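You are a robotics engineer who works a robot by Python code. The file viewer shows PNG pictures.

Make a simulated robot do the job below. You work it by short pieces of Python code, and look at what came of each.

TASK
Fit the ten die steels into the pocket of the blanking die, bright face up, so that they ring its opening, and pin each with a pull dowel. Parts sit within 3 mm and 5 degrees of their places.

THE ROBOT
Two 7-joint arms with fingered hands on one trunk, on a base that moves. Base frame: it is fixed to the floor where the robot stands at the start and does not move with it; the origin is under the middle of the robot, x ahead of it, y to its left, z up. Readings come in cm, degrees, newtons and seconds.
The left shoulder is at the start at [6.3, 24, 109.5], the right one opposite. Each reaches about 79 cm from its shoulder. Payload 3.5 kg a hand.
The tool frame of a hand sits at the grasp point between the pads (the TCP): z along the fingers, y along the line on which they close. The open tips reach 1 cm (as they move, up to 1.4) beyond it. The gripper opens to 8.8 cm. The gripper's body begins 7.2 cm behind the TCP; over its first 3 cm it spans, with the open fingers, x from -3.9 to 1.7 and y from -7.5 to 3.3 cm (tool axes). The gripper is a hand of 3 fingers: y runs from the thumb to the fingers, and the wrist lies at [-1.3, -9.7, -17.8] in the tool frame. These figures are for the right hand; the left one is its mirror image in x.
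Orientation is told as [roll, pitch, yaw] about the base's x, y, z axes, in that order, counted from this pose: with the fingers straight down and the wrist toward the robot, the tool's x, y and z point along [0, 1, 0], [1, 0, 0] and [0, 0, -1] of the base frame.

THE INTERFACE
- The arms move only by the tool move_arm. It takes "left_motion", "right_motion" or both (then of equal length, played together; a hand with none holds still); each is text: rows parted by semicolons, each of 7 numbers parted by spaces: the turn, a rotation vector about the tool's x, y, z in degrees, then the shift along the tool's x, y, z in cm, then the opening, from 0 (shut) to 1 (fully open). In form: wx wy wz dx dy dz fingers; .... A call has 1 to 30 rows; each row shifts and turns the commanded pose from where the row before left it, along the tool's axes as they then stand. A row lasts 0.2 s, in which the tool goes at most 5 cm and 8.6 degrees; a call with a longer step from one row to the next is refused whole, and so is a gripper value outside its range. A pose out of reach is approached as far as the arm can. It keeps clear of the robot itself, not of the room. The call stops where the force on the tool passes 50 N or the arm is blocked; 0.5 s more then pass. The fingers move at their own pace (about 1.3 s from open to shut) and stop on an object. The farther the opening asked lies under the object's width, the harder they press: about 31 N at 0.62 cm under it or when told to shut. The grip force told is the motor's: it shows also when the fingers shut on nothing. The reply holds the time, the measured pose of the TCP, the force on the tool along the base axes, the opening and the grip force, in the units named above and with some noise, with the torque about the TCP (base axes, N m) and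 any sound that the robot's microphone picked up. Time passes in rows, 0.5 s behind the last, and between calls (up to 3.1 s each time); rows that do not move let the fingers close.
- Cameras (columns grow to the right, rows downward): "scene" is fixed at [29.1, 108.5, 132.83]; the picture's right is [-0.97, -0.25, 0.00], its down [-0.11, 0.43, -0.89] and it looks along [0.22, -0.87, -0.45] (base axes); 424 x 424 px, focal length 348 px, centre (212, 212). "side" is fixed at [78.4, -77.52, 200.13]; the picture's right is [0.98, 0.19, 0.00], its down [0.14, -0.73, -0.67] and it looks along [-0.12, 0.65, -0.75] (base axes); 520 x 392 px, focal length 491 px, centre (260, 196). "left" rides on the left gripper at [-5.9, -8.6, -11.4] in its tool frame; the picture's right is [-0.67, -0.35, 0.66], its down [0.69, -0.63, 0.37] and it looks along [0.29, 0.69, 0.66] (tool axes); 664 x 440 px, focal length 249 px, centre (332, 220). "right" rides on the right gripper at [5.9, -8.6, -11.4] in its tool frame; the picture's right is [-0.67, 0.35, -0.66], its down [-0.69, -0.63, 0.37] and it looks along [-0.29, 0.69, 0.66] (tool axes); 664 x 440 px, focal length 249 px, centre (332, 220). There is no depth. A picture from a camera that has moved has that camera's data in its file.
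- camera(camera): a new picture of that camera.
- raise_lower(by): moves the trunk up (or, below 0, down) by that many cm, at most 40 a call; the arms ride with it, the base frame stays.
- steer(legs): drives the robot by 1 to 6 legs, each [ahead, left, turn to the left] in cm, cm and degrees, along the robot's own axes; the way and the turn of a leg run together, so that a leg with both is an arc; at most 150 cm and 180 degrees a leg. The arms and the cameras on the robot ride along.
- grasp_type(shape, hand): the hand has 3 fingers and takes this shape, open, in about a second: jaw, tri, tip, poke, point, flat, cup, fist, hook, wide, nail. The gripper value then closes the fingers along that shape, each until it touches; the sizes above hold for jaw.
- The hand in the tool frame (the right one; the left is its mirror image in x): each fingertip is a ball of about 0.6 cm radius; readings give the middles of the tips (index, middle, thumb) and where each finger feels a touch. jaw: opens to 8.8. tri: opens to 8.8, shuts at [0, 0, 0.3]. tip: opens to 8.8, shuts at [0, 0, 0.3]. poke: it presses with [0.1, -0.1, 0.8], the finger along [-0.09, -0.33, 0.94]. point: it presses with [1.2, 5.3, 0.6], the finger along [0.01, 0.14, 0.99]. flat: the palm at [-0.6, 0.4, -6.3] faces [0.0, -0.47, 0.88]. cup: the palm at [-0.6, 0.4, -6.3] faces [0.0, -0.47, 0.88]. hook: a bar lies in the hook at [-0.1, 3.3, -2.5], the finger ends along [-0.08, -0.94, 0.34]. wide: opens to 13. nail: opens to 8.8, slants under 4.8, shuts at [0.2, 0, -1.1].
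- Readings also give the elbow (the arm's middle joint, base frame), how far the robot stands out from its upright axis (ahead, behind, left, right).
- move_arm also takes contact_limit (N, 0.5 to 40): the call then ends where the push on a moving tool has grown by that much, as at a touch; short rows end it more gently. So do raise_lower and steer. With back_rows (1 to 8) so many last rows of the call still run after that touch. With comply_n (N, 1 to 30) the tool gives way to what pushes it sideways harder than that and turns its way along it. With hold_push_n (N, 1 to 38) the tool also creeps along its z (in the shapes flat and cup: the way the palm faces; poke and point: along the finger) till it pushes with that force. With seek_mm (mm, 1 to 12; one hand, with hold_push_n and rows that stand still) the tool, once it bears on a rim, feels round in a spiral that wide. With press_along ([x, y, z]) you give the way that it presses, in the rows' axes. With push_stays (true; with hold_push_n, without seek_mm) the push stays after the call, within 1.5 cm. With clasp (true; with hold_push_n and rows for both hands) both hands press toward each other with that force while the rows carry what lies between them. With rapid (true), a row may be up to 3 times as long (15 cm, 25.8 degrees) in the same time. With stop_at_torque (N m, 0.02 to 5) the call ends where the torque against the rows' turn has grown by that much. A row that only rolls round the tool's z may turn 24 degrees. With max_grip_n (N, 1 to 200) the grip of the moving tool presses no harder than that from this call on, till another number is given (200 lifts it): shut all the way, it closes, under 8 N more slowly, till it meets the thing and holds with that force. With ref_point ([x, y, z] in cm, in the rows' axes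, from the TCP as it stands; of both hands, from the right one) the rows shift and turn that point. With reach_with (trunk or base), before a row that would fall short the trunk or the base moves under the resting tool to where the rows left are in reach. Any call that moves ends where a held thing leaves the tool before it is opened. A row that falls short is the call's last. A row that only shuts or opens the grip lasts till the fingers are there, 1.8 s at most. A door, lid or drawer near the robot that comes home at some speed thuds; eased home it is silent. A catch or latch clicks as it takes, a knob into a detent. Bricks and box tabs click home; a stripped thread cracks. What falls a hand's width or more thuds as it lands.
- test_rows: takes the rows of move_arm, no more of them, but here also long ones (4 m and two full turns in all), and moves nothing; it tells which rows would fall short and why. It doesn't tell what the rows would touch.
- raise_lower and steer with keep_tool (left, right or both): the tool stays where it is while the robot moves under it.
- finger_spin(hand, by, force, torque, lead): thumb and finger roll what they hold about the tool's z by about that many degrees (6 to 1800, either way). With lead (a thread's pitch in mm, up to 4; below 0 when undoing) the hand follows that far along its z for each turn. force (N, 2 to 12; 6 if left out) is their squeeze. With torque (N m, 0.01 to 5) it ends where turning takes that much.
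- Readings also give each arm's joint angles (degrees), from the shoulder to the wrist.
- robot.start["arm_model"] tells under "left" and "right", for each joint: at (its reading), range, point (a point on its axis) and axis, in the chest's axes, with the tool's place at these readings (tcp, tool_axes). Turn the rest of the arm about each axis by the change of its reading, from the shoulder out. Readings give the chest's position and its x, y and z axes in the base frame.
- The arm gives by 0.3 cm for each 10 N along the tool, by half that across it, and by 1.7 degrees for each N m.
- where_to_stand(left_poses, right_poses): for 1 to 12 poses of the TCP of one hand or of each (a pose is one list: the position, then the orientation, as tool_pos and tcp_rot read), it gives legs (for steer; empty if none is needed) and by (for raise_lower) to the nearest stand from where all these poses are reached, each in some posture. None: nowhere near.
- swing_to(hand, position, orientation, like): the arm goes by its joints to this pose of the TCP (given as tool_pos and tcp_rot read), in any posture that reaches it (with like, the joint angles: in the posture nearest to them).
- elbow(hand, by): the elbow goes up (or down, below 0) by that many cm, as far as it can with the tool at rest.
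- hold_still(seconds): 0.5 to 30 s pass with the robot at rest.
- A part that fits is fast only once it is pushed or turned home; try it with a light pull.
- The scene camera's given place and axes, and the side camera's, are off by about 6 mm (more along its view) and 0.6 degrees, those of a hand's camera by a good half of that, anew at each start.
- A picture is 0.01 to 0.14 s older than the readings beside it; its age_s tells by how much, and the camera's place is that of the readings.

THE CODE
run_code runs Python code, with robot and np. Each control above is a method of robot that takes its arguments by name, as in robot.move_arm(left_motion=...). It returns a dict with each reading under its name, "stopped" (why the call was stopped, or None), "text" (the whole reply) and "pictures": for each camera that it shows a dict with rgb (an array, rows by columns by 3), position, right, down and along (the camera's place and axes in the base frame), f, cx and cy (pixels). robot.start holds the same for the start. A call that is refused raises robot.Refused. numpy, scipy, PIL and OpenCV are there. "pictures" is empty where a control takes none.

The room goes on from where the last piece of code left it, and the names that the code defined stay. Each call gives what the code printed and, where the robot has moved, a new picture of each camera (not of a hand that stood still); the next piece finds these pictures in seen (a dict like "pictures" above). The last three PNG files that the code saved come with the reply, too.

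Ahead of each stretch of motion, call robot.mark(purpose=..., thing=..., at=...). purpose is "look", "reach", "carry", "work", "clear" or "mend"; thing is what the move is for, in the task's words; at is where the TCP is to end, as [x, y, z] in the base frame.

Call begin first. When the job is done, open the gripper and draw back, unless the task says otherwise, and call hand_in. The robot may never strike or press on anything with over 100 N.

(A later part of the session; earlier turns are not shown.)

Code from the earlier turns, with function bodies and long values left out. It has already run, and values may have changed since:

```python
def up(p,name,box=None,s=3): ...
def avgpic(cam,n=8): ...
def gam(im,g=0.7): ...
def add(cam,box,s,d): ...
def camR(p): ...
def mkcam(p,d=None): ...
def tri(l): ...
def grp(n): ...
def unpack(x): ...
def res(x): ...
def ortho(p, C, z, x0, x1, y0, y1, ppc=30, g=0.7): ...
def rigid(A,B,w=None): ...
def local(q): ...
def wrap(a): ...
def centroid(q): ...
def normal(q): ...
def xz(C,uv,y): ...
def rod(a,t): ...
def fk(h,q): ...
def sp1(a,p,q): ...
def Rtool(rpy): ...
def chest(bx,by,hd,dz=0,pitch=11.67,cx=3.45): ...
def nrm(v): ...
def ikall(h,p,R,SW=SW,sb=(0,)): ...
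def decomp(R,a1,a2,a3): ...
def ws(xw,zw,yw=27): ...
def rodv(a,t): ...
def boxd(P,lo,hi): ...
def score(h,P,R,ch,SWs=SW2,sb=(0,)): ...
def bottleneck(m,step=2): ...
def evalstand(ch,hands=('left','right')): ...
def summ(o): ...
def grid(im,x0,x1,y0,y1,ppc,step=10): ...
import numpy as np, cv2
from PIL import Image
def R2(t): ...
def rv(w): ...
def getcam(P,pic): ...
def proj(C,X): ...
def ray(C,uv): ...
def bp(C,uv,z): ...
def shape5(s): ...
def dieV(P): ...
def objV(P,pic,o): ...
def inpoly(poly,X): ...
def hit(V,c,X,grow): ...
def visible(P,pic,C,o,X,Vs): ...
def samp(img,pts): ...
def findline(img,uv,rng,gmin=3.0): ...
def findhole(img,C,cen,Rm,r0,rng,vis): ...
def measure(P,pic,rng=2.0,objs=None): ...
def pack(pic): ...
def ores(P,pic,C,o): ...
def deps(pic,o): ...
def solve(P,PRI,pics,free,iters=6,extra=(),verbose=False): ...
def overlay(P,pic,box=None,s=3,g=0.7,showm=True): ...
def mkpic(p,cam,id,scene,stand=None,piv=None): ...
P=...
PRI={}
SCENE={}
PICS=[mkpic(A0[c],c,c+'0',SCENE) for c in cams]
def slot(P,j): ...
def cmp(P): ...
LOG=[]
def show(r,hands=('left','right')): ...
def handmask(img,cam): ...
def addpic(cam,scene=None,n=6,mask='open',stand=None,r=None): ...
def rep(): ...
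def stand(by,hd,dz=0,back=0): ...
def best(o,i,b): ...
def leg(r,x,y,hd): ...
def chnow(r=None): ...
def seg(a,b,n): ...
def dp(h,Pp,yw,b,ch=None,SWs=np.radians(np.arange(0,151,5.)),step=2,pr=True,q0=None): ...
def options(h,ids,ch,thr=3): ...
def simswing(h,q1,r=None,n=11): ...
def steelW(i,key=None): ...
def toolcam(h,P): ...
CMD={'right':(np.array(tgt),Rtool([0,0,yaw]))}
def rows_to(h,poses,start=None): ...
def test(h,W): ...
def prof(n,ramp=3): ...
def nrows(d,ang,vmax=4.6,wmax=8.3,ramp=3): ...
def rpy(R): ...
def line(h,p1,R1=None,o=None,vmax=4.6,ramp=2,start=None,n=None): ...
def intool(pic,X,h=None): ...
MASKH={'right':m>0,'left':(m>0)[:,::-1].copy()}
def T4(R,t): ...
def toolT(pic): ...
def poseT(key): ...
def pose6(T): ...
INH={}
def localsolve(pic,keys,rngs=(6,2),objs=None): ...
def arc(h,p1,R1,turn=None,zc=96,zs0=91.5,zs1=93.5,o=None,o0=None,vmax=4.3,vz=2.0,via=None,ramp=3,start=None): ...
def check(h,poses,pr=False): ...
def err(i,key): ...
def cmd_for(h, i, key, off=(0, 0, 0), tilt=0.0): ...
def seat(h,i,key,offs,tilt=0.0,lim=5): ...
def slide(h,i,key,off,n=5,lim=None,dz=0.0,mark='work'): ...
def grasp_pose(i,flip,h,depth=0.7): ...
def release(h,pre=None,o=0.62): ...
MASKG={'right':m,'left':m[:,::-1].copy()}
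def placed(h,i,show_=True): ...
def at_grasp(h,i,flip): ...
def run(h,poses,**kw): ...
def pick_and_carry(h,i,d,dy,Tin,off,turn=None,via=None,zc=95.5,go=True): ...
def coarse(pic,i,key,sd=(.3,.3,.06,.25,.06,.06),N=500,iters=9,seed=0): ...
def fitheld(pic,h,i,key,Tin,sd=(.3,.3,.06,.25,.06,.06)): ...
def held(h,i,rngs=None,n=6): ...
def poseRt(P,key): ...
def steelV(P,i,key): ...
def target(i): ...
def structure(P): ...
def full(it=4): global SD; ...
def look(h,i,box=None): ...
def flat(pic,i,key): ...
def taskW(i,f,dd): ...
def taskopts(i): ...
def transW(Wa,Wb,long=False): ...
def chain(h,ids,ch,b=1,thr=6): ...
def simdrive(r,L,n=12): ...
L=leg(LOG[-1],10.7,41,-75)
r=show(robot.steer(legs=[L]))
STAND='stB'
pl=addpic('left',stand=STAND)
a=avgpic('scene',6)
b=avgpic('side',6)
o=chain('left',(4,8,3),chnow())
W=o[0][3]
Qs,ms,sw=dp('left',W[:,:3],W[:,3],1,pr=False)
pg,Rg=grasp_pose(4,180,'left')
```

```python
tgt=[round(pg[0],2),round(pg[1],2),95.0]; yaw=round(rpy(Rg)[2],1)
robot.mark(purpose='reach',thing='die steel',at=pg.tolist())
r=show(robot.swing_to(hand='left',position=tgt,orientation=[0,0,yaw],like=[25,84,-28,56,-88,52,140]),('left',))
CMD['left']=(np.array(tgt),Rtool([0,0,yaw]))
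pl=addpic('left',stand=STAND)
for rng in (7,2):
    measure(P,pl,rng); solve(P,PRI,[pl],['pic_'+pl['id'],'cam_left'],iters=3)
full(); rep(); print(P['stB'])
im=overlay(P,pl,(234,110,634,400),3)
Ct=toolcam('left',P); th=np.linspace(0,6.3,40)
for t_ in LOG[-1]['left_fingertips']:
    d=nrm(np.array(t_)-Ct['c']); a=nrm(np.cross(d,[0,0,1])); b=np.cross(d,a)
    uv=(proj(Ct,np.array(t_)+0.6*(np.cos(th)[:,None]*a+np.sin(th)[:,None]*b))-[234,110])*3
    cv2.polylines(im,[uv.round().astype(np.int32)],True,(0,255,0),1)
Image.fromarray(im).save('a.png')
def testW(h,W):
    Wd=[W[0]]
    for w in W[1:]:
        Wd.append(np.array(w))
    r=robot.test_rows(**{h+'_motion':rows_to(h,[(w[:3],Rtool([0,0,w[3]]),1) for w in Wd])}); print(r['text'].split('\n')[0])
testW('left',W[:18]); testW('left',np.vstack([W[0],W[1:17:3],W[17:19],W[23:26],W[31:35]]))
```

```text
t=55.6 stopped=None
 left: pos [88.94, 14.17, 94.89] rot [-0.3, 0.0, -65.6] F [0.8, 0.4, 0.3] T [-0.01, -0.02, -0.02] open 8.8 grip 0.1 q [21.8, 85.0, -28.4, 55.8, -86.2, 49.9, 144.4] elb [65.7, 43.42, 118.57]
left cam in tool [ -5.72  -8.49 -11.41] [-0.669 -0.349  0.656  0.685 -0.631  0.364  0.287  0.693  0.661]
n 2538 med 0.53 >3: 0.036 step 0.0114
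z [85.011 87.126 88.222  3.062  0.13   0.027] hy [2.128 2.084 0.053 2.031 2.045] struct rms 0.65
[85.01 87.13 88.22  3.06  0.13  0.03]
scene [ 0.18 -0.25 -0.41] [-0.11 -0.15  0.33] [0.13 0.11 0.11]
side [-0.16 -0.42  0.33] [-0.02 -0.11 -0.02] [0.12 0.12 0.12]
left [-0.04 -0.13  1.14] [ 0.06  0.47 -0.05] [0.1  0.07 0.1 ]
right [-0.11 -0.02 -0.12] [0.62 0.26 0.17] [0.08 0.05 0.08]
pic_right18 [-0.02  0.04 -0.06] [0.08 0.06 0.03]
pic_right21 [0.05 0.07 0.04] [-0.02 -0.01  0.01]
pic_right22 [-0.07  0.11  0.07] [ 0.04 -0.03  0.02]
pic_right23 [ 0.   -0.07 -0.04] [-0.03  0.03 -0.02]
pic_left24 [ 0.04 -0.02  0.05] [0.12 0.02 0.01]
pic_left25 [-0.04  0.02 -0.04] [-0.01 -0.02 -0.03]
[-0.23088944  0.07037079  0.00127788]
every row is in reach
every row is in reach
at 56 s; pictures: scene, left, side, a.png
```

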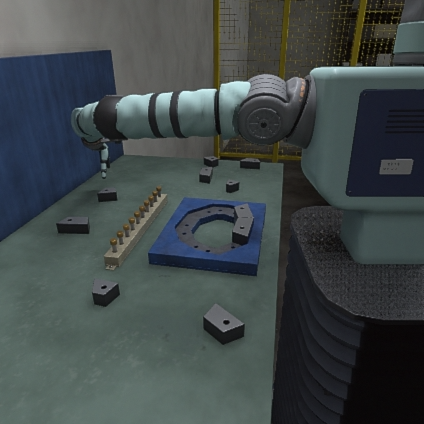

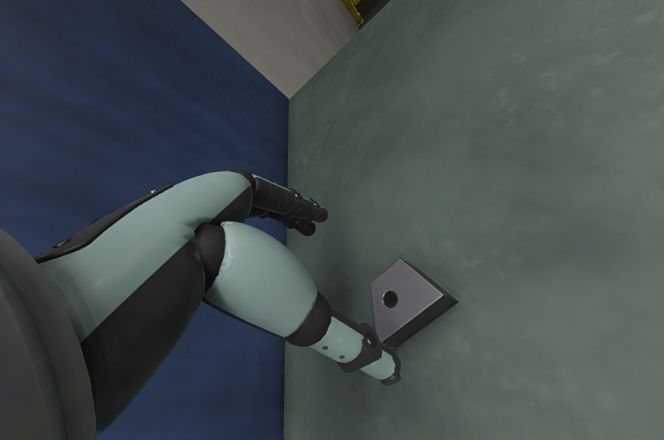

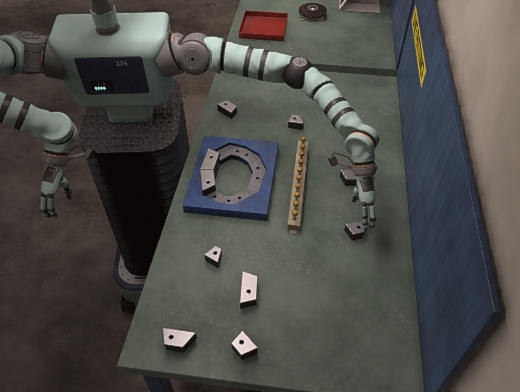

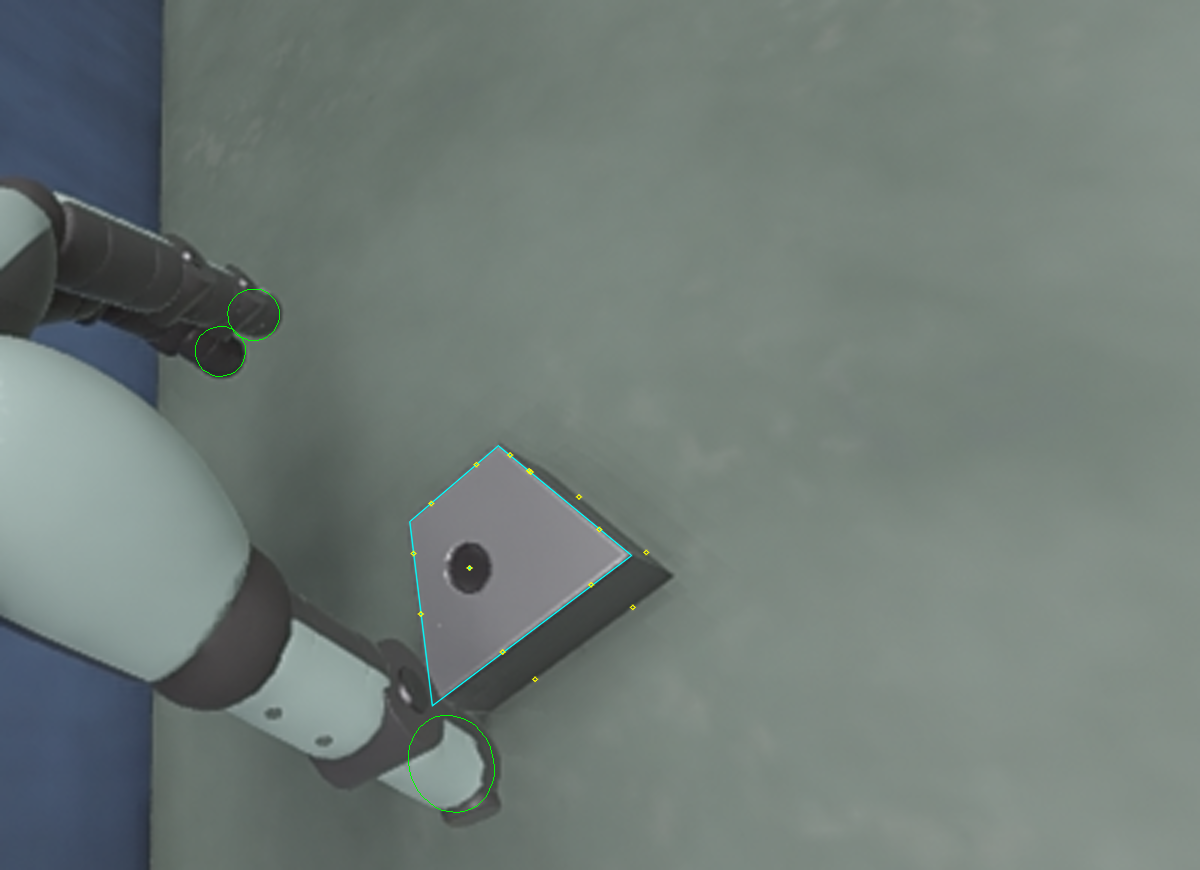

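```python
def grasp_pose(i,flip,h,depth=0.7,dx=0.15):
    V,c,nr=steelW(i); Rg=Rtool([0,0,wrap(nr+flip)]); sg=1 if h=='right' else -1
    n=np.array([np.cos(np.radians(nr)),np.sin(np.radians(nr))]); mid=(V[:4,:2]@n).mean(); c=c+n*(mid-c@n)
    return np.r_[c,V[0,2]-depth]+Rg@[dx*sg,0.08,0],Rg
pg,Rg=grasp_pose(4,180,'left'); Tt=toolT(pl); p1=CMD['left'][0]+pg-Tt[:3,3]; print(pg,p1,rpy(Tt[:3,:3]))
robot.mark(purpose='reach',thing='die steel',at=pg.tolist())
r=run('left',line('left',p1,Rg,0.72,vmax=1.8)); print(r['left_fingertips'])
pic,d,dy,Tin=at_grasp('left',4,180)
im=cv2.resize(gam(pic['img']),None,fx=2,fy=2); cs,_=cv2.findContours(cv2.resize(MASKG['left'].astype(np.uint8),None,fx=2,fy=2),0,1); cv2.drawContours(im,cs,-1,(255,0,0),1); Image.fromarray(im).save('b.png')
```

```text
[88.89009439 14.28699125 87.37256874] [88.89801486 14.25320591 87.51166095] [ -0.22435294   0.03698853 -65.50880983]
t=58.1 stopped=None
 left: pos [88.74, 14.11, 87.59] rot [-0.2, 0.0, -65.7] F [-0.6, -1.1, -0.4] T [0.02, -0.01, -0.01] open 6.18 grip 0.0 q [22.7, 75.7, -29.4, 47.9, -85.7, 45.1, 138.9] elb [65.25, 41.64, 114.11]
 {"left joints allow a turn about the tool's z of": [10.0, 0.0]}
[[-0.52, 3.79, 0.36], [0.94, 3.75, 0.33], [0.04, -3.82, 0.25]]
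left cam in tool [ -5.67  -8.49 -11.4 ] [-0.669 -0.349  0.656  0.686 -0.63   0.364  0.287  0.693  0.661]
grasp error [ 0.2  -0.3  -0.18] yaw -0.64 pic [ 0.   -0.   -0.04] n 5 [ 1.3  0.5 -0.7 -1.7  1.2  0.8 -0.5 -0.8 -0.3 -0.6]
at 58 s; pictures: scene, left, side, a.png, b.png
```

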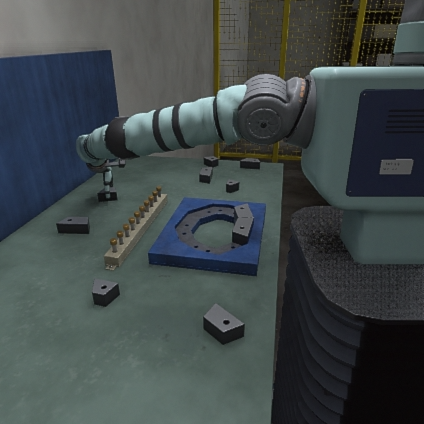

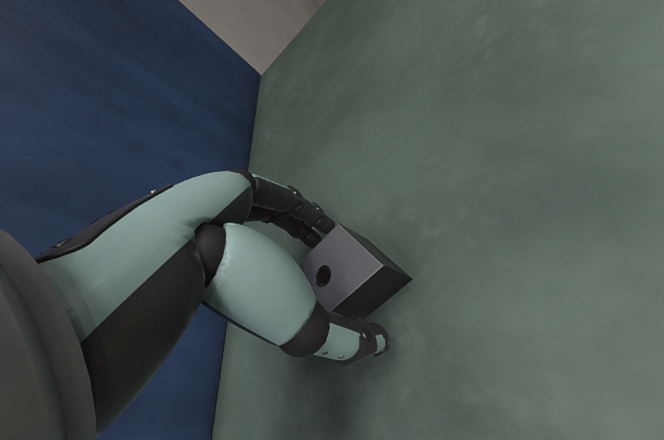

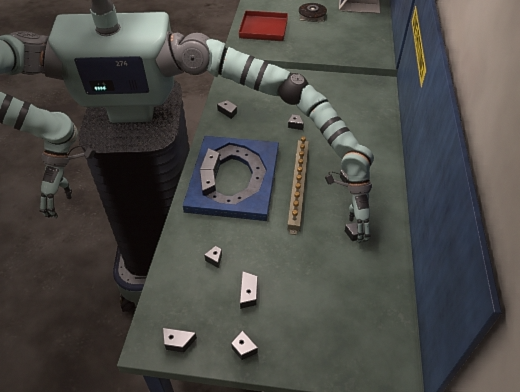

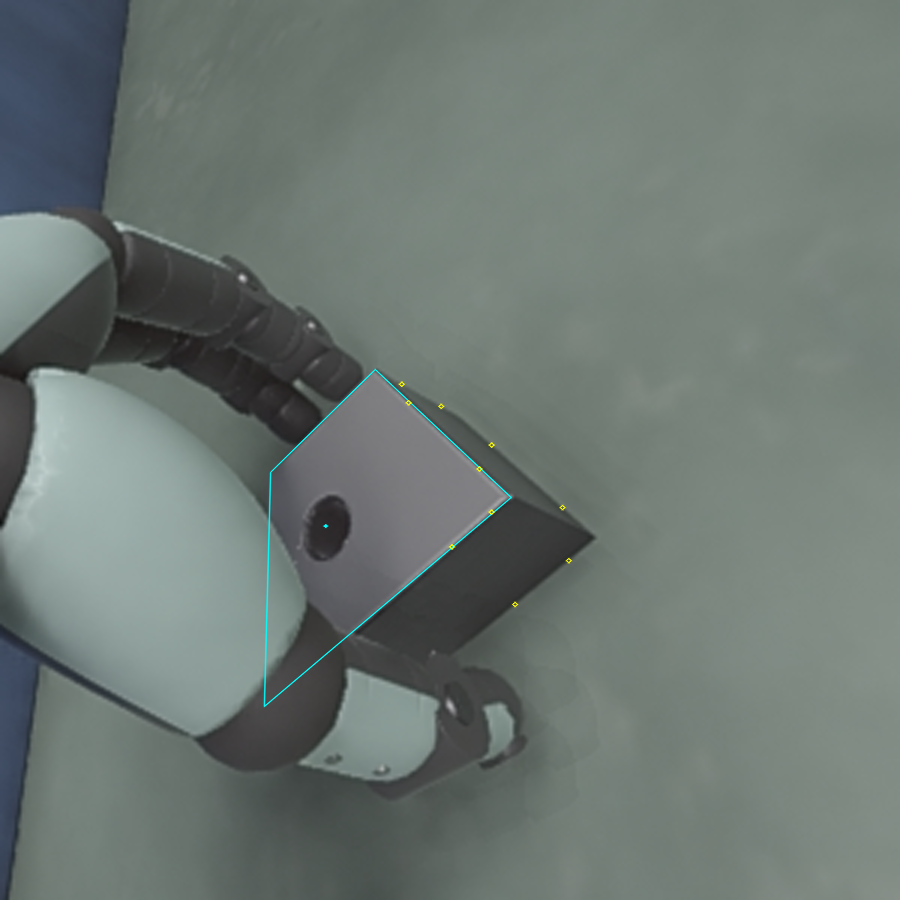

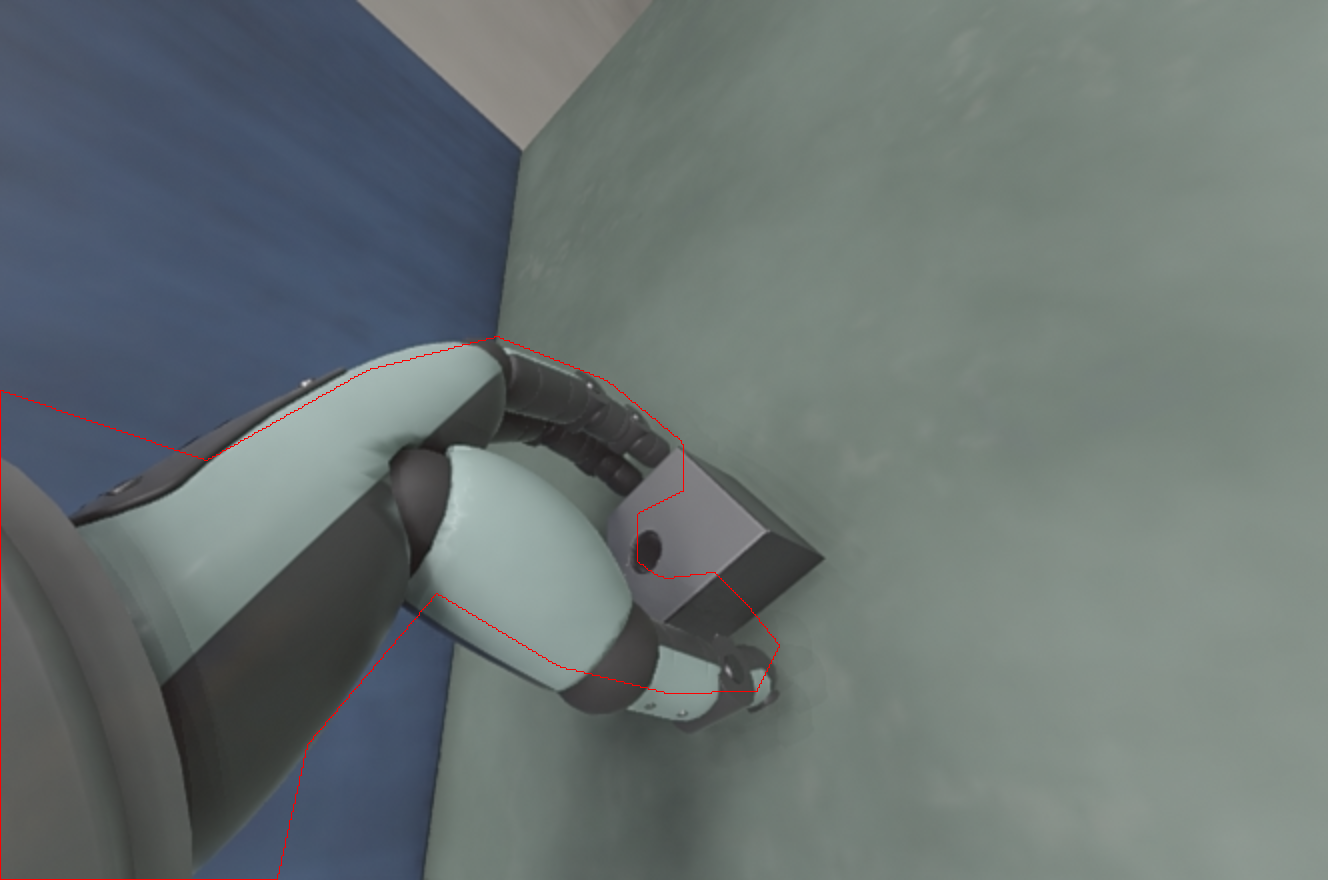

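```python
def polymask(pts):
    m=np.zeros((440,664),np.uint8); cv2.fillPoly(m,[np.array(pts,np.int32)],1); return m>0
base=[(0,222),(40,252),(150,182),(240,165),(300,186),(336,219)]; tail=[(300,362),(278,350),(205,308),(150,380),(100,440),(0,440)]
MASKG['left']=polymask(base+[(335,226),(312,249),(305,256),(308,278),(320,298),(335,309),(372,316),(392,328),(392,354),(345,370)]+tail)
MASKH['left']=polymask(base+[(337,226),(312,252),(305,256),(308,278),(320,293),(340,293),(362,294),(382,310),(382,338),(345,358)]+tail)
def at_grasp(h,i,flip,pic=None):
    pic=pic or addpic(h,stand=STAND,mask=MASKG[h]); pic['mask']=MASKG[h]; localsolve(pic,[],(7,2)); 
    for rng in (3,2):
        measure(P,pic,rng); solve(P,PRI,[p_ for p_ in PICS if p_['scene'].get(i)==SCENE[i]],['pic_'+pic['id'],SCENE[i]],iters=3)
    Tt=toolT(pic); pg,Rg=grasp_pose(i,flip,h); d=pg-Tt[:3,3]; dy=wrap(rpy(Rg)[2]-rpy(Tt[:3,:3])[2])
    print('grasp error',np.round(d,2),'yaw',round(dy,2),'pic',np.round(P['pic_'+pic['id']][:3],2),'n',sum(m[1]==i for m in pic['M']),np.round(ores(P,pic,getcam(P,pic),i),1))
    Image.fromarray(overlay(P,pic,((150,100,450,400) if h=='right' else (214,100,514,400)),3)).save('a.png')
    return pic,d,dy,np.linalg.inv(T4(Rg,pg))@poseT(SCENE[i])
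pic,d,dy,Tin=at_grasp('left',4,180,pic)
pick_and_carry('left',4,d,dy,Tin,(-0.2,-0.35,3.6),turn=-225,go=False)
```

```text
grasp error [ 0.14 -0.24 -0.1 ] yaw 0.19 pic [-0.07  0.25 -0.12] n 6 [ 1.5  1.3  0.1  0.1  0.8  2.1 -0.7  0.4 -1.5 -1.4 -1.2 -0.3]
34 rows: every row is in reach
at 58 s; pictures: scene, side, a.png
```

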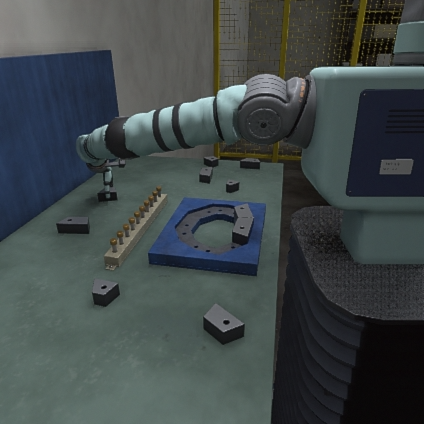

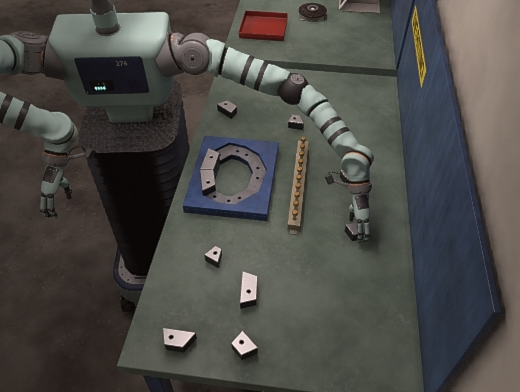

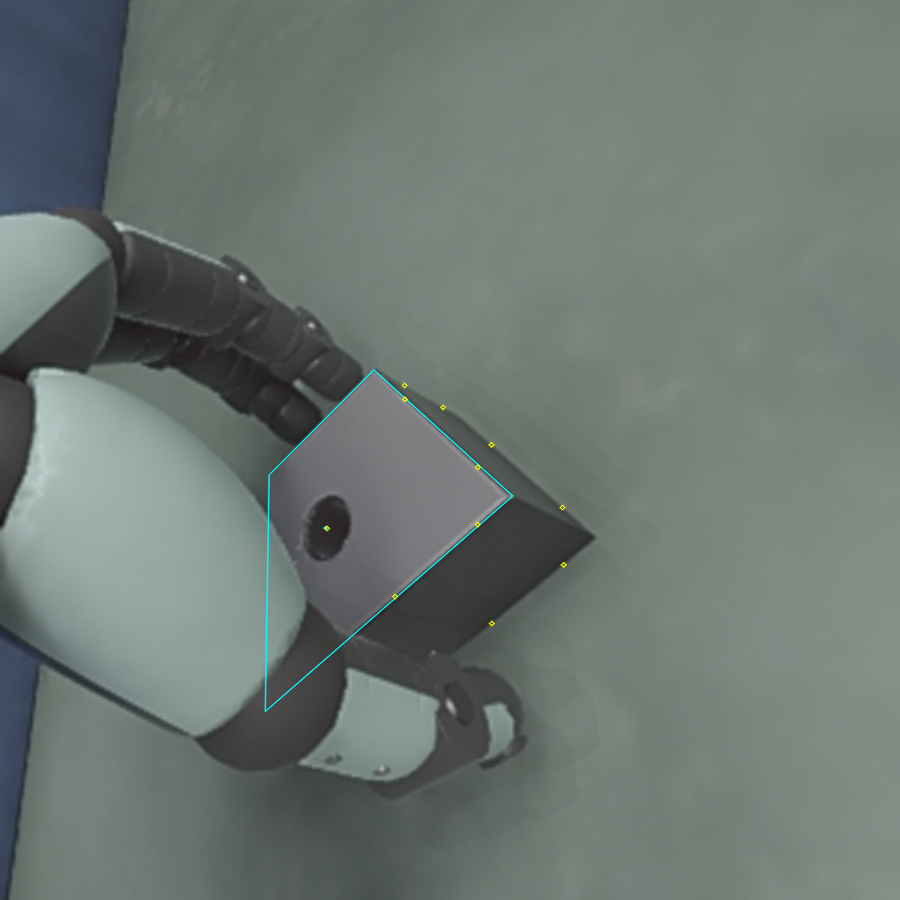

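```python
def pick_and_carry(h,i,d,dy,Tin,off,turn=None,via=None,zc=95.5,go=True):
    p,R=CMD[h]; pg=p+d; Rg=Rtool([0,0,rpy(R)[2]+dy]); INH[h]=Tin.copy(); INH[h][2,3]+=0.12
    Tt=target(i)@T4(np.eye(3),off)@np.linalg.inv(INH[h])
    pre=line(h,pg,Rg,0.62,n=2)+[(pg,Rg,0.0)]
    path=arc(h,Tt[:3,3],Rtool([0,0,rpy(Tt[:3,:3])[2]]),turn=turn,zc=zc,zs0=90.5,zs1=94.0,o=0.0,o0=0.0,vz=1.7,start=(pg,Rg),via=via)
    ok=check(h,pre+path)
    if ok and go:
        robot.mark(purpose='reach',thing='die steel',at=pg.tolist()); r=run(h,pre)
        if r['stopped'] or r[h+'_grip_force']<15 or r[h+'_opening']<1.5: print('grip not as expected'); return None
        robot.mark(purpose='carry',thing='die steel',at=(Tt[:3,3]-[0,0,off[2]]).tolist()); return run(h,path,cut=max(2,len(path)-30))
r=pick_and_carry('left',4,d,dy,Tin,(-0.2,-0.35,3.6),turn=-225)
if r: pic,key,E=look('left',4)
```

```text
34 rows: every row is in reach
t=60.1 stopped=None
 left: pos [89.04, 14.04, 87.45] rot [-0.2, 0.3, -65.1] F [0.1, -0.1, 0.8] T [-0.05, 0.01, -0.05] open 3.58 grip 31.2 q [23.8, 75.1, -29.9, 46.4, -86.1, 45.5, 138.6] elb [64.83, 41.26, 114.05]
 {'left_touch': [[-0.51, 2.01, 0.18], [0.87, 2.03, 0.36], [0.02, -2.23, 0.23]], "left joints allow a turn about the tool's z of": [0.0, 0.0]}
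t=61.0 stopped=None
 left: pos [89.1, 13.96, 89.44] rot [-0.1, 0.3, -65.1] F [0.0, -0.3, -4.4] T [-0.02, -0.01, -0.03] open 2.84 grip 31.4 q [23.6, 77.8, -30.2, 49.3, -86.5, 46.3, 141.1] elb [65.32, 41.76, 115.35]
 {'left_touch': [[-0.57, 1.87, 0.37], [1.01, 1.89, 0.46], [-0.02, -2.18, 0.32]], "left joints allow a turn about the tool's z of": [10.0, 0.0]}
t=67.1 stopped=None
 left: pos [46.29, 19.23, 93.41] rot [0.0, -0.1, 70.0] F [-0.2, 0.7, -3.6] T [0.01, -0.01, 0.0] open 2.75 grip 30.9 q [65.5, 68.2, -77.0, 121.9, -132.2, 133.7, -13.7] elb [62.86, 28.5, 119.54]
 {'left_touch': [[-0.13, 1.9, 0.35], [0.98, 1.89, 0.26], [0.11, -2.2, 0.34]], "left joints allow a turn about the tool's z of": [70.0, -180.0]}
left cam in tool [ -6.01  -8.46 -11.31] [-0.67  -0.346  0.657  0.685 -0.63   0.366  0.287  0.695  0.659]
scores [12.6 12.6 12.6] in hand [ 0.84 -0.08 -0.56] tilt [0.6 0. ] yaw -0.3 sd [0.02 0.04 0.05] [0.33 0.32 0.34] pic [ 0.23 -0.1  -0.02] n 7 27 res [ 0.4 -0.1  0.3 -0.1  0.6 -0.7 -0.6 -0.   0.1  1.  -0.2 -0.7 -0.2 -1.5]
err hole(top) along,out,up [-0.15 -0.39  3.57] yaw 0.54 tilt [0.6 0.2] bottom corners [[-0.2, -0.43], [-0.2, -0.37], [-0.16, -0.39], [-0.16, -0.42]] [90.86 90.8  90.83 90.86]
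cmd [46.31 19.28 93.34] [ 0.    0.   69.85] vis tool [46.4  19.29 93.34] [ 0.02 -0.21 70.06]
at 67 s; pictures: scene, left, side, a.png
```

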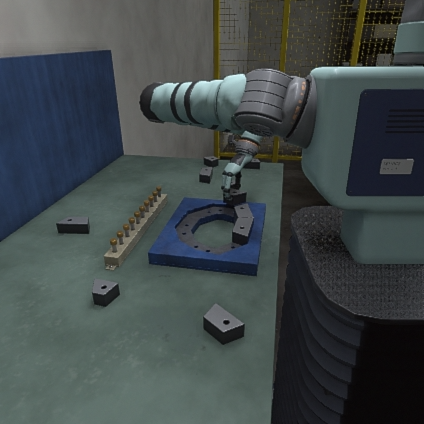

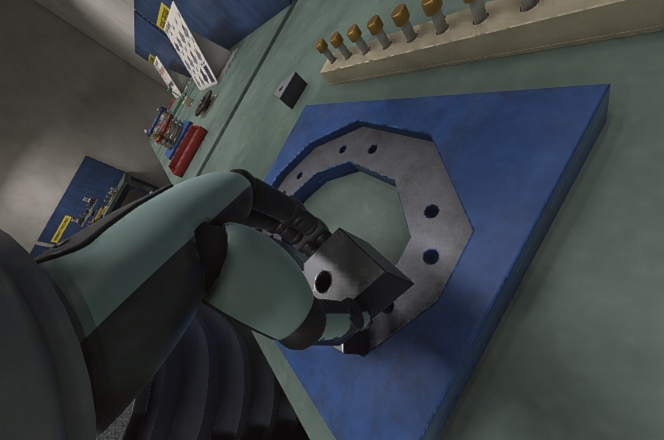

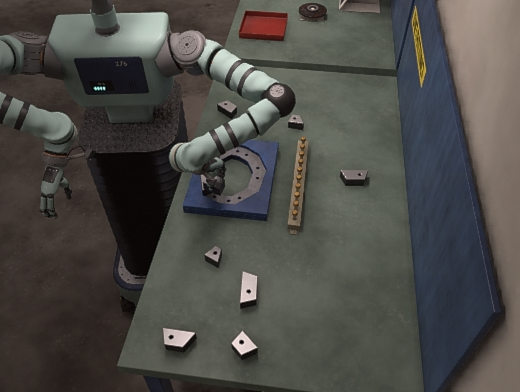

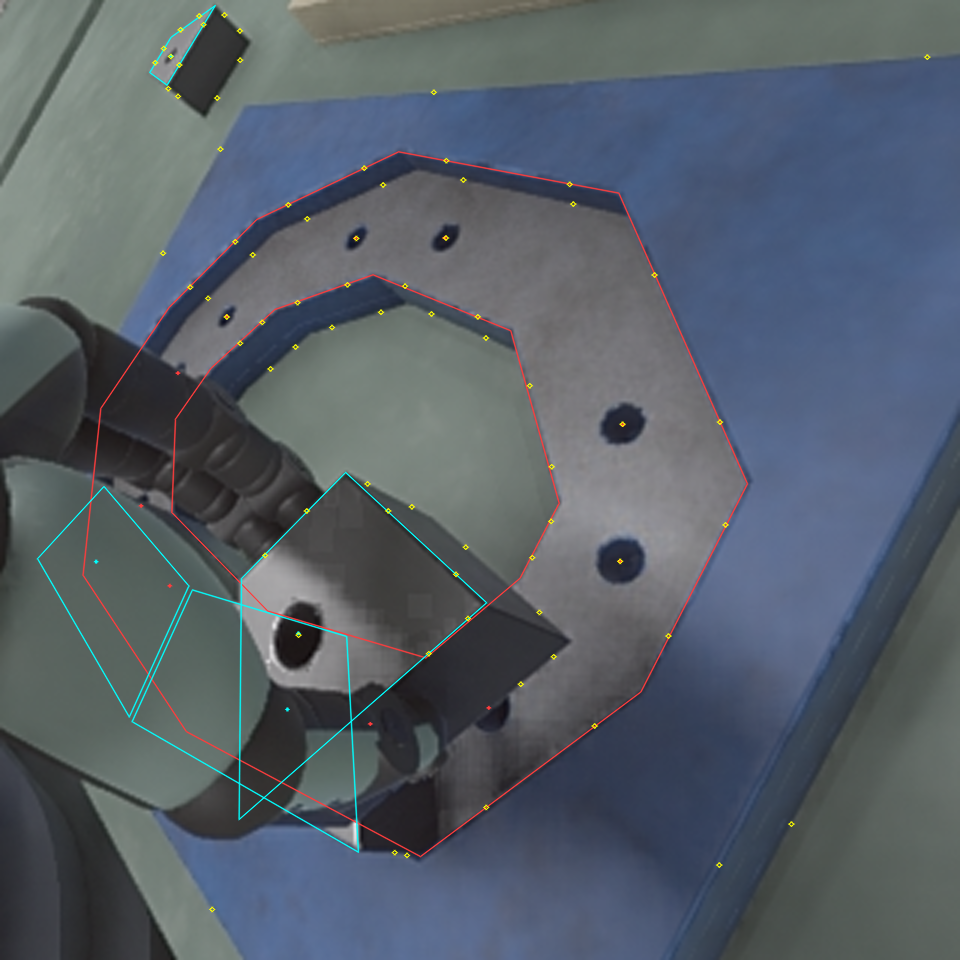

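```python
full(3); print(np.round(P['cam_left'][:3],2),np.round(P['stB'],3)); E=err(4,key)
def seatpath(al,out,z0=3.45,al1=0.0):
    return [(al,out,z0),(al,out,2.95),(al,out,2.45),(al,out,1.95),(al,out,1.45),(al,out,1.0),(al,out,.6),(al*.72+al1*.28,out*.7,.35),(al*.33+al1*.67,out*.25,.2),(al1,.06,.08),(al1,.13,-.05),(al1,.13,-.2)]
r=seat('left',4,key,seatpath(-.3,-.35),tilt=0.5,lim=10)
pic,key,E=look('left',4); k=flat(pic,4,key)
```

```text
n 2634 med 0.55 >3: 0.035 step 0.0154
z [85.026 87.14  88.241  3.063  0.126  0.025] hy [2.124 2.08  0.053 2.03  2.045] struct rms 0.66
[ 0.1  -0.15  1.08] [-0.16   0.047  0.003]
err hole(top) along,out,up [-0.17 -0.39  3.56] yaw 0.65 tilt [0.5 0.2] bottom corners [[-0.22, -0.44], [-0.22, -0.37], [-0.17, -0.39], [-0.17, -0.43]] [90.85 90.8  90.83 90.86]
t=70.0 stopped=None
 left: pos [46.01, 18.84, 89.79] rot [0.5, -0.1, 69.2] F [0.3, 3.1, -0.6] T [0.02, -0.01, 0.08] open 2.74 grip 30.5 q [61.2, 64.3, -77.4, 117.9, -136.0, 131.6, -14.1] elb [61.93, 28.25, 116.77]
 {'left_touch': [[-0.43, 1.96, 0.32], [0.99, 1.99, 0.24], [0.08, -2.18, 0.23]], "left joints allow a turn about the tool's z of": [90.0, -190.0]}
left cam in tool [ -5.93  -8.6  -11.38] [-0.671 -0.348  0.655  0.684 -0.631  0.365  0.287  0.693  0.661]
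scores [9.2 9.2 9.2] in hand [ 0.65 -0.11 -0.51] tilt [0.4 0.4] yaw -0.1 sd [0.02 0.07 0.08] [0.37 0.69 0.4 ] pic [0.06 0.16 0.03] n 6 27 res [ 0.2  0.1  0.4 -0.4 -0.6  0.   0.1  0.6 -0.  -0.8  0.  -0.9]
err hole(top) along,out,up [-0.    0.   -0.02] yaw -0.37 tilt [-0.1 -0.3] bottom corners [[0.02, 0.04], [0.02, 0.0], [-0.01, 0.01], [-0.01, 0.03]] [87.25 87.26 87.23 87.23]
cmd [45.97 18.84 89.57] [ 0.23  0.12 69.2 ] vis tool [45.92 19.   89.79] [ 0.48 -0.13 69.41]
flat: along,out [-0.01  0.02] yaw -0.17 res [ 0.4  0.5  0.7  0.2 -0.8  0.3  0.2  0.9 -0.2 -0.7 -0.2 -0.7]
at 70 s; pictures: scene, left, side, a.png
```

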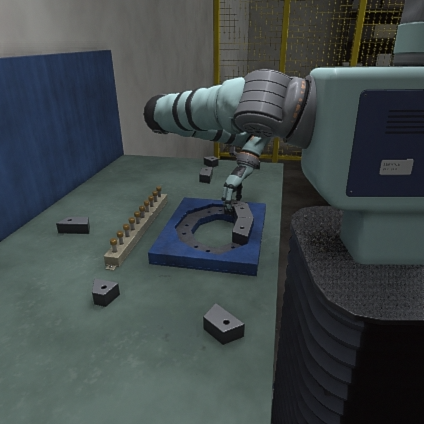

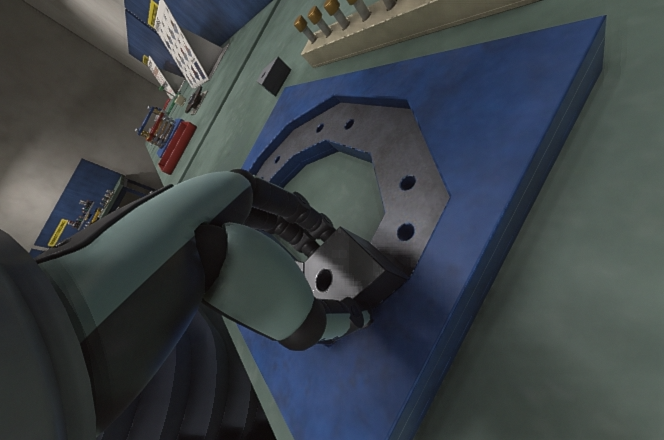

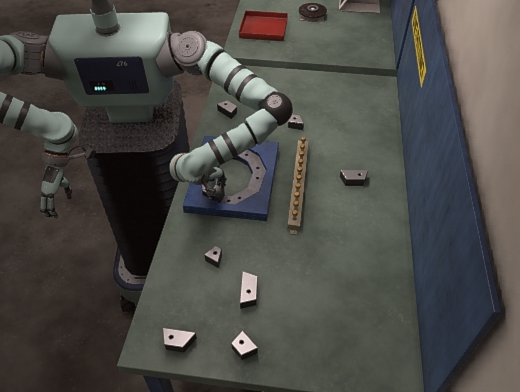

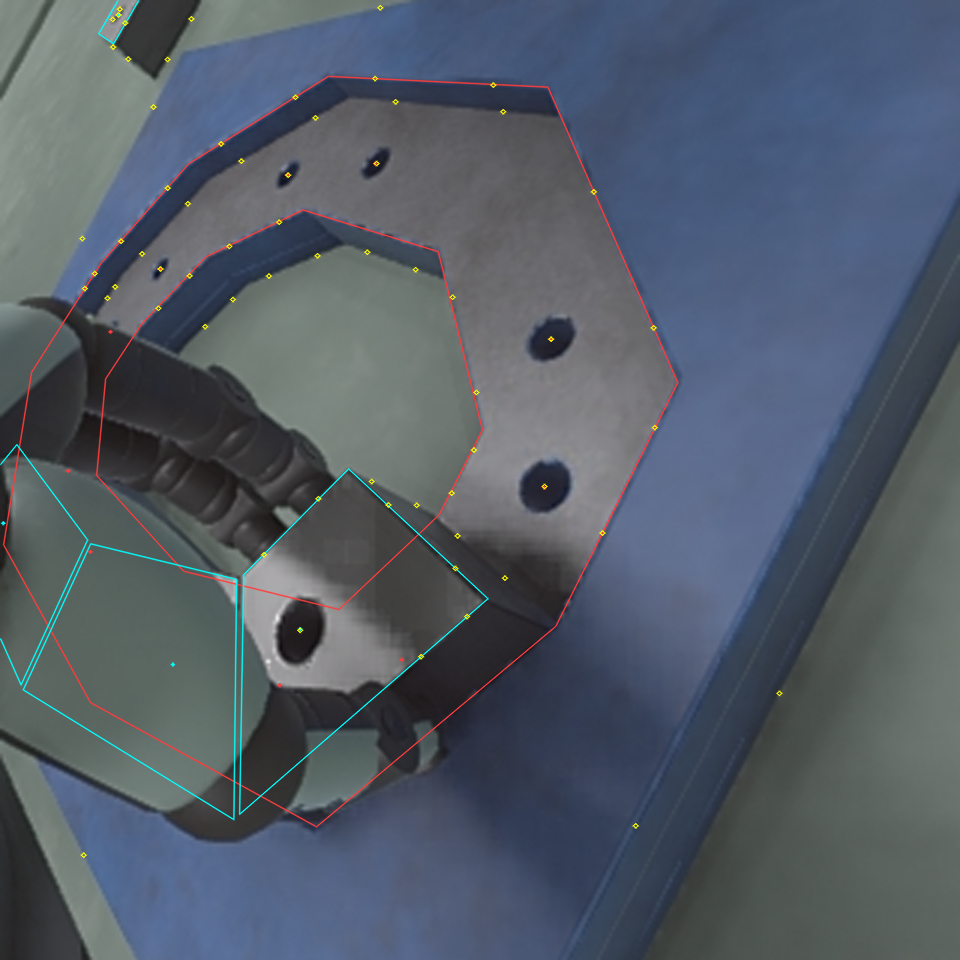

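```python
def finish(h,i,k,pic,pre=None):
    r=release(h,pre); P[f'F{i}']=P[k].copy(); SCENE[i]=f'F{i}'; pic['scene'][i]=f'F{i}'; return placed(h,i,False)
finish('left',4,k,pic)
DX={8:0.03,2:0.15}
_gp=grasp_pose
def grasp_pose(i,flip,h,depth=0.7): return _gp(i,flip,h,depth,DX.get(i,0.15))
def reach(h,i,flip,turn=None,via=None,zc=94.5,bias=(0,0,0),go=True):
    pg,Rg=grasp_pose(i,flip,h); path=arc(h,pg+bias,Rg,turn=turn,zc=zc,zs0=92,zs1=91,o=0.72,via=via)
    if check(h,path) and go:
        robot.mark(purpose='reach',thing='die steel',at=pg.tolist()); return run(h,path,cut=max(2,len(path)-30))
r=reach('left',8,180)
pic,d,dy,Tin=at_grasp('left',8,180); q=shape5(P['sh8']); print(np.round(np.c_[q,np.zeros(5)]@Tin[:3,:3].T+Tin[:3,3],2))
```

```text
t=73.1 stopped=None
 left: pos [45.97, 18.85, 89.76] rot [0.4, 0.1, 69.3] F [-1.0, 0.1, 0.4] T [-0.03, -0.02, -0.03] open 5.58 grip 0.1 q [61.0, 64.4, -77.3, 118.2, -136.1, 131.3, -13.9] elb [62.14, 28.15, 116.77]
 {'left_mean force': [0.22, 0.48, -0.45], 'right_mean force': [0.07, 0.11, -0.01], "left joints allow a turn about the tool's z of": [90.0, -190.0]}
left cam in tool [ -5.86  -8.61 -11.36] [-0.669 -0.349  0.656  0.686 -0.629  0.365  0.285  0.695  0.66 ]
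placed 4 along,out [0.01 0.01] yaw -0.3 [ 0.3  1.   1.6  0.1 -0.7  0.3  0.1  0.5 -0.3 -0.4 -0.3 -1.2]
11 rows: every row is in reach
t=75.8 stopped=None
 left: pos [50.85, -2.15, 87.4] rot [0.3, -0.3, 68.5] F [0.1, -1.1, -0.1] T [0.01, -0.01, 0.0] open 6.34 grip 0.1 q [78.1, 34.9, -91.0, 48.9, -133.3, 130.2, -53.4] elb [50.12, 15.82, 116.2]
 {"left joints allow a turn about the tool's z of": [330.0, -200.0]}
left cam in tool [ -5.86  -8.56 -11.55] [-0.67  -0.349  0.655  0.685 -0.631  0.365  0.286  0.693  0.662]
grasp error [ 0.15  0.09 -0.08] yaw -0.66 pic [ 0.01  0.09 -0.07] n 7 [ 1.3  1.6 -0.7 -0.4  2.   2.   1.9  1.2  3.5  1.2 -0.5 -0.5 -1.1  0.9]
[[-2.41 -2.12 -0.7 ]
 [ 2.14 -2.12 -0.7 ]
 [ 1.27  1.96 -0.7 ]
 [-0.78  1.96 -0.7 ]
 [-0.11 -0.09 -0.7 ]]
at 76 s; pictures: scene, left, side, a.png
```

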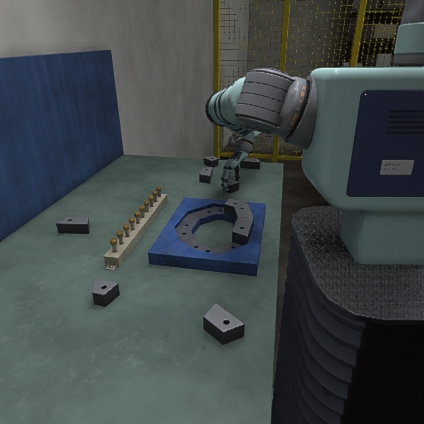

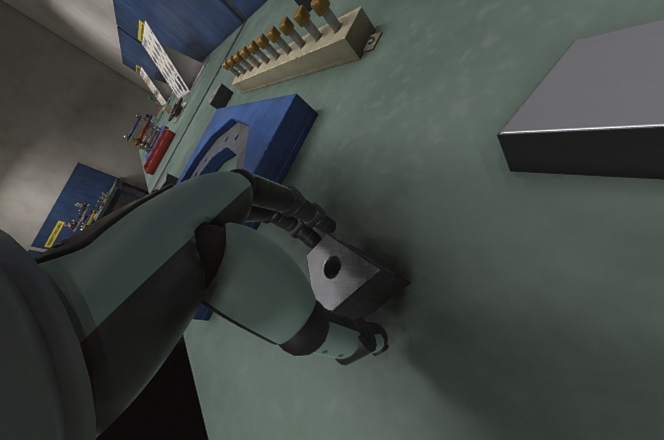

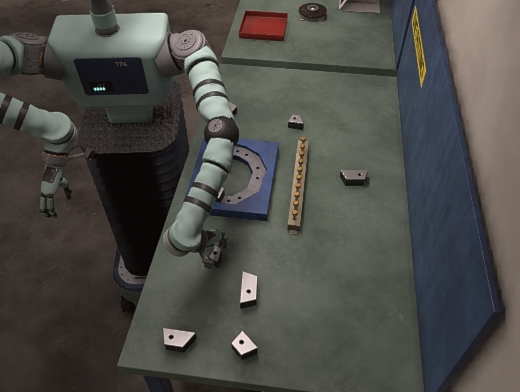

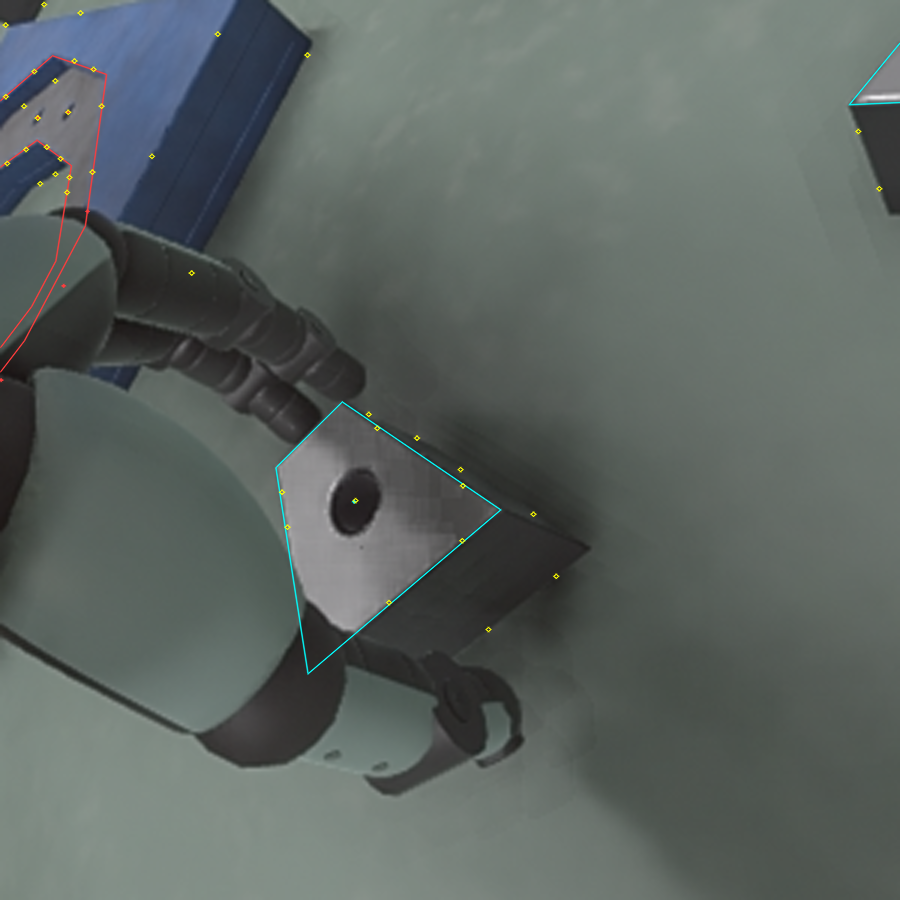

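```python
full(3); print(np.round(P['cam_left'][:3],2),np.round(P['stB'],3))
pic,d,dy,Tin=at_grasp('left',8,180,pic)
def grip(h,d,dy,Tin,force=200):
    p,R=CMD[h]; pg=p+d; Rg=Rtool([0,0,rpy(R)[2]+dy]); INH[h]=Tin.copy(); INH[h][2,3]+=0.12
    robot.mark(purpose='reach',thing='die steel',at=pg.tolist()); return run(h,line(h,pg,Rg,0.62,n=2)+[(pg,Rg,0.0)],max_grip_n=force)
def carry(h,i,off,turn=None,via=None,zc=95.5,go=True):
    Tt=target(i)@T4(np.eye(3),off)@np.linalg.inv(INH[h])
    path=arc(h,Tt[:3,3],Rtool([0,0,rpy(Tt[:3,:3])[2]]),turn=turn,zc=zc,zs0=90.5,zs1=94.0,o=0.0,o0=0.0,vz=1.7,via=via)
    if check(h,path) and go:
        robot.mark(purpose='carry',thing='die steel',at=(Tt[:3,3]-[0,0,off[2]]).tolist()); return run(h,path,cut=max(2,len(path)-30))
r=grip('left',d,dy,Tin,18); print(r['left_fingertips'])
```

```text
n 2882 med 0.57 >3: 0.038 step 0.0149
z [85.021 87.139 88.247  3.066  0.12   0.024] hy [2.123 2.076 0.054 2.028 2.044] struct rms 0.68
[ 0.11 -0.18  1.1 ] [-0.106  0.11   0.001]
grasp error [ 0.18  0.11 -0.08] yaw -0.63 pic [-0.02  0.01 -0.07] n 7 [ 1.3  1.7 -0.6 -0.3  1.6  1.6  1.7  0.5  3.1  0.5 -0.6 -0.6 -0.6  0.6]
t=77.4 stopped=None
 left: pos [51.04, -1.92, 87.2] rot [0.0, 0.2, 68.0] F [0.0, 0.1, 0.5] T [0.02, 0.02, 0.02] open 3.6 grip 18.4 q [77.7, 35.9, -90.6, 50.6, -133.5, 129.4, -52.5] elb [50.48, 16.03, 116.42]
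 {'left_touch': [[-0.47, 2.28, 0.26], [0.9, 2.2, 0.3], [-0.01, -1.95, 0.21]], "left joints allow a turn about the tool's z of": [330.0, -200.0]}
[[-0.52, 2.63, 0.31], [0.87, 2.62, 0.29], [-0.12, -2.33, 0.19]]
at 77 s; pictures: scene, left, side, a.png
```

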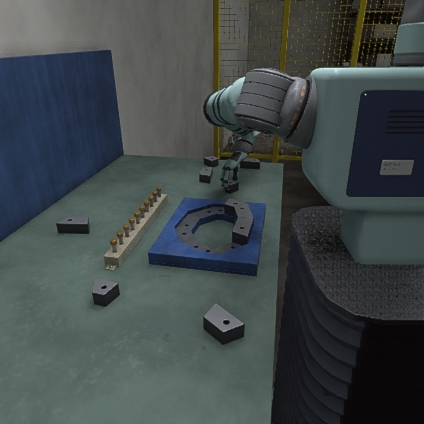

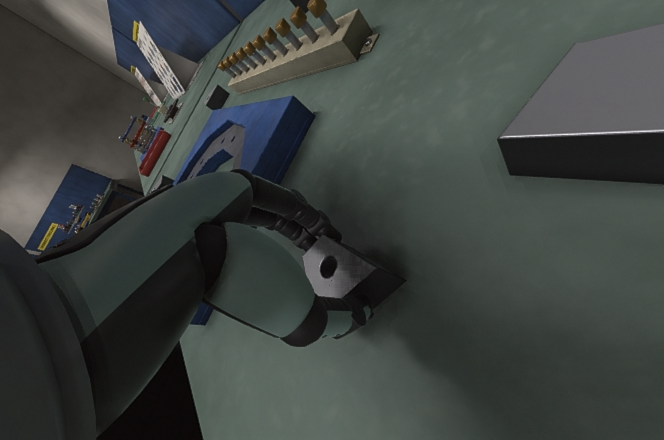

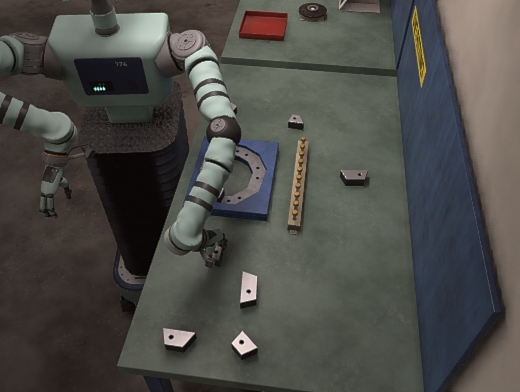

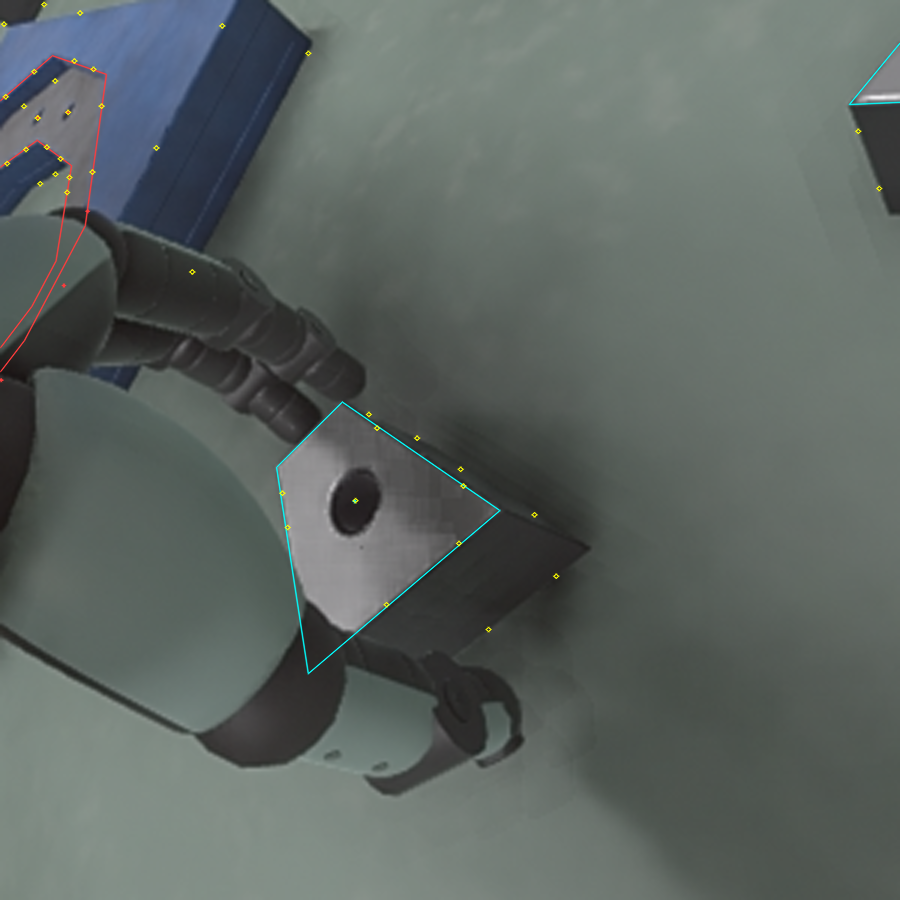

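```python
r=carry('left',8,(-0.2,-0.35,3.6),zc=94.5)
if r: pic,key,E=look('left',8)
```

```text
9 rows: every row is in reach
t=79.6 stopped=None
 left: pos [49.95, 18.54, 93.36] rot [0.1, -0.2, 94.5] F [0.1, -0.2, -3.5] T [0.01, 0.01, -0.02] open 3.52 grip 18.4 q [56.2, 73.4, -65.9, 112.3, -124.1, 131.0, -5.1] elb [64.25, 32.64, 118.4]
 {'left_touch': [[-0.5, 2.19, 0.26], [0.84, 2.2, 0.32], [-0.06, -1.94, 0.25]], "left joints allow a turn about the tool's z of": [100.0, -170.0]}
left cam in tool [ -5.97  -8.77 -11.36] [-0.67  -0.35   0.654  0.686 -0.629  0.366  0.283  0.694  0.662]
scores [8.8 8.8 8.8] in hand [ 0.12  0.37 -0.37] tilt [-4.3  1. ] yaw -1.5 sd [0.04 0.05 0.09] [0.43 0.46 0.74] pic [0.02 0.01 0.01] n 5 31 res [ 1.3 -1.   1.2 -0.9 -0.8  0.9 -1.1  1.  -0.3 -0.2]
err hole(top) along,out,up [ 0.08 -0.61  3.36] yaw 1.77 tilt [-4.3 -0.9] bottom corners [[0.26, -0.63], [0.24, -0.49], [0.37, -0.52], [0.38, -0.58]] [90.49 90.83 90.71 90.55]
cmd [50.   18.67 93.34] [ 0.   0.  94.2] vis tool [49.97 18.48 93.31] [ 0.01 -0.11 94.44]
at 80 s; pictures: scene, left, side, a.png
```

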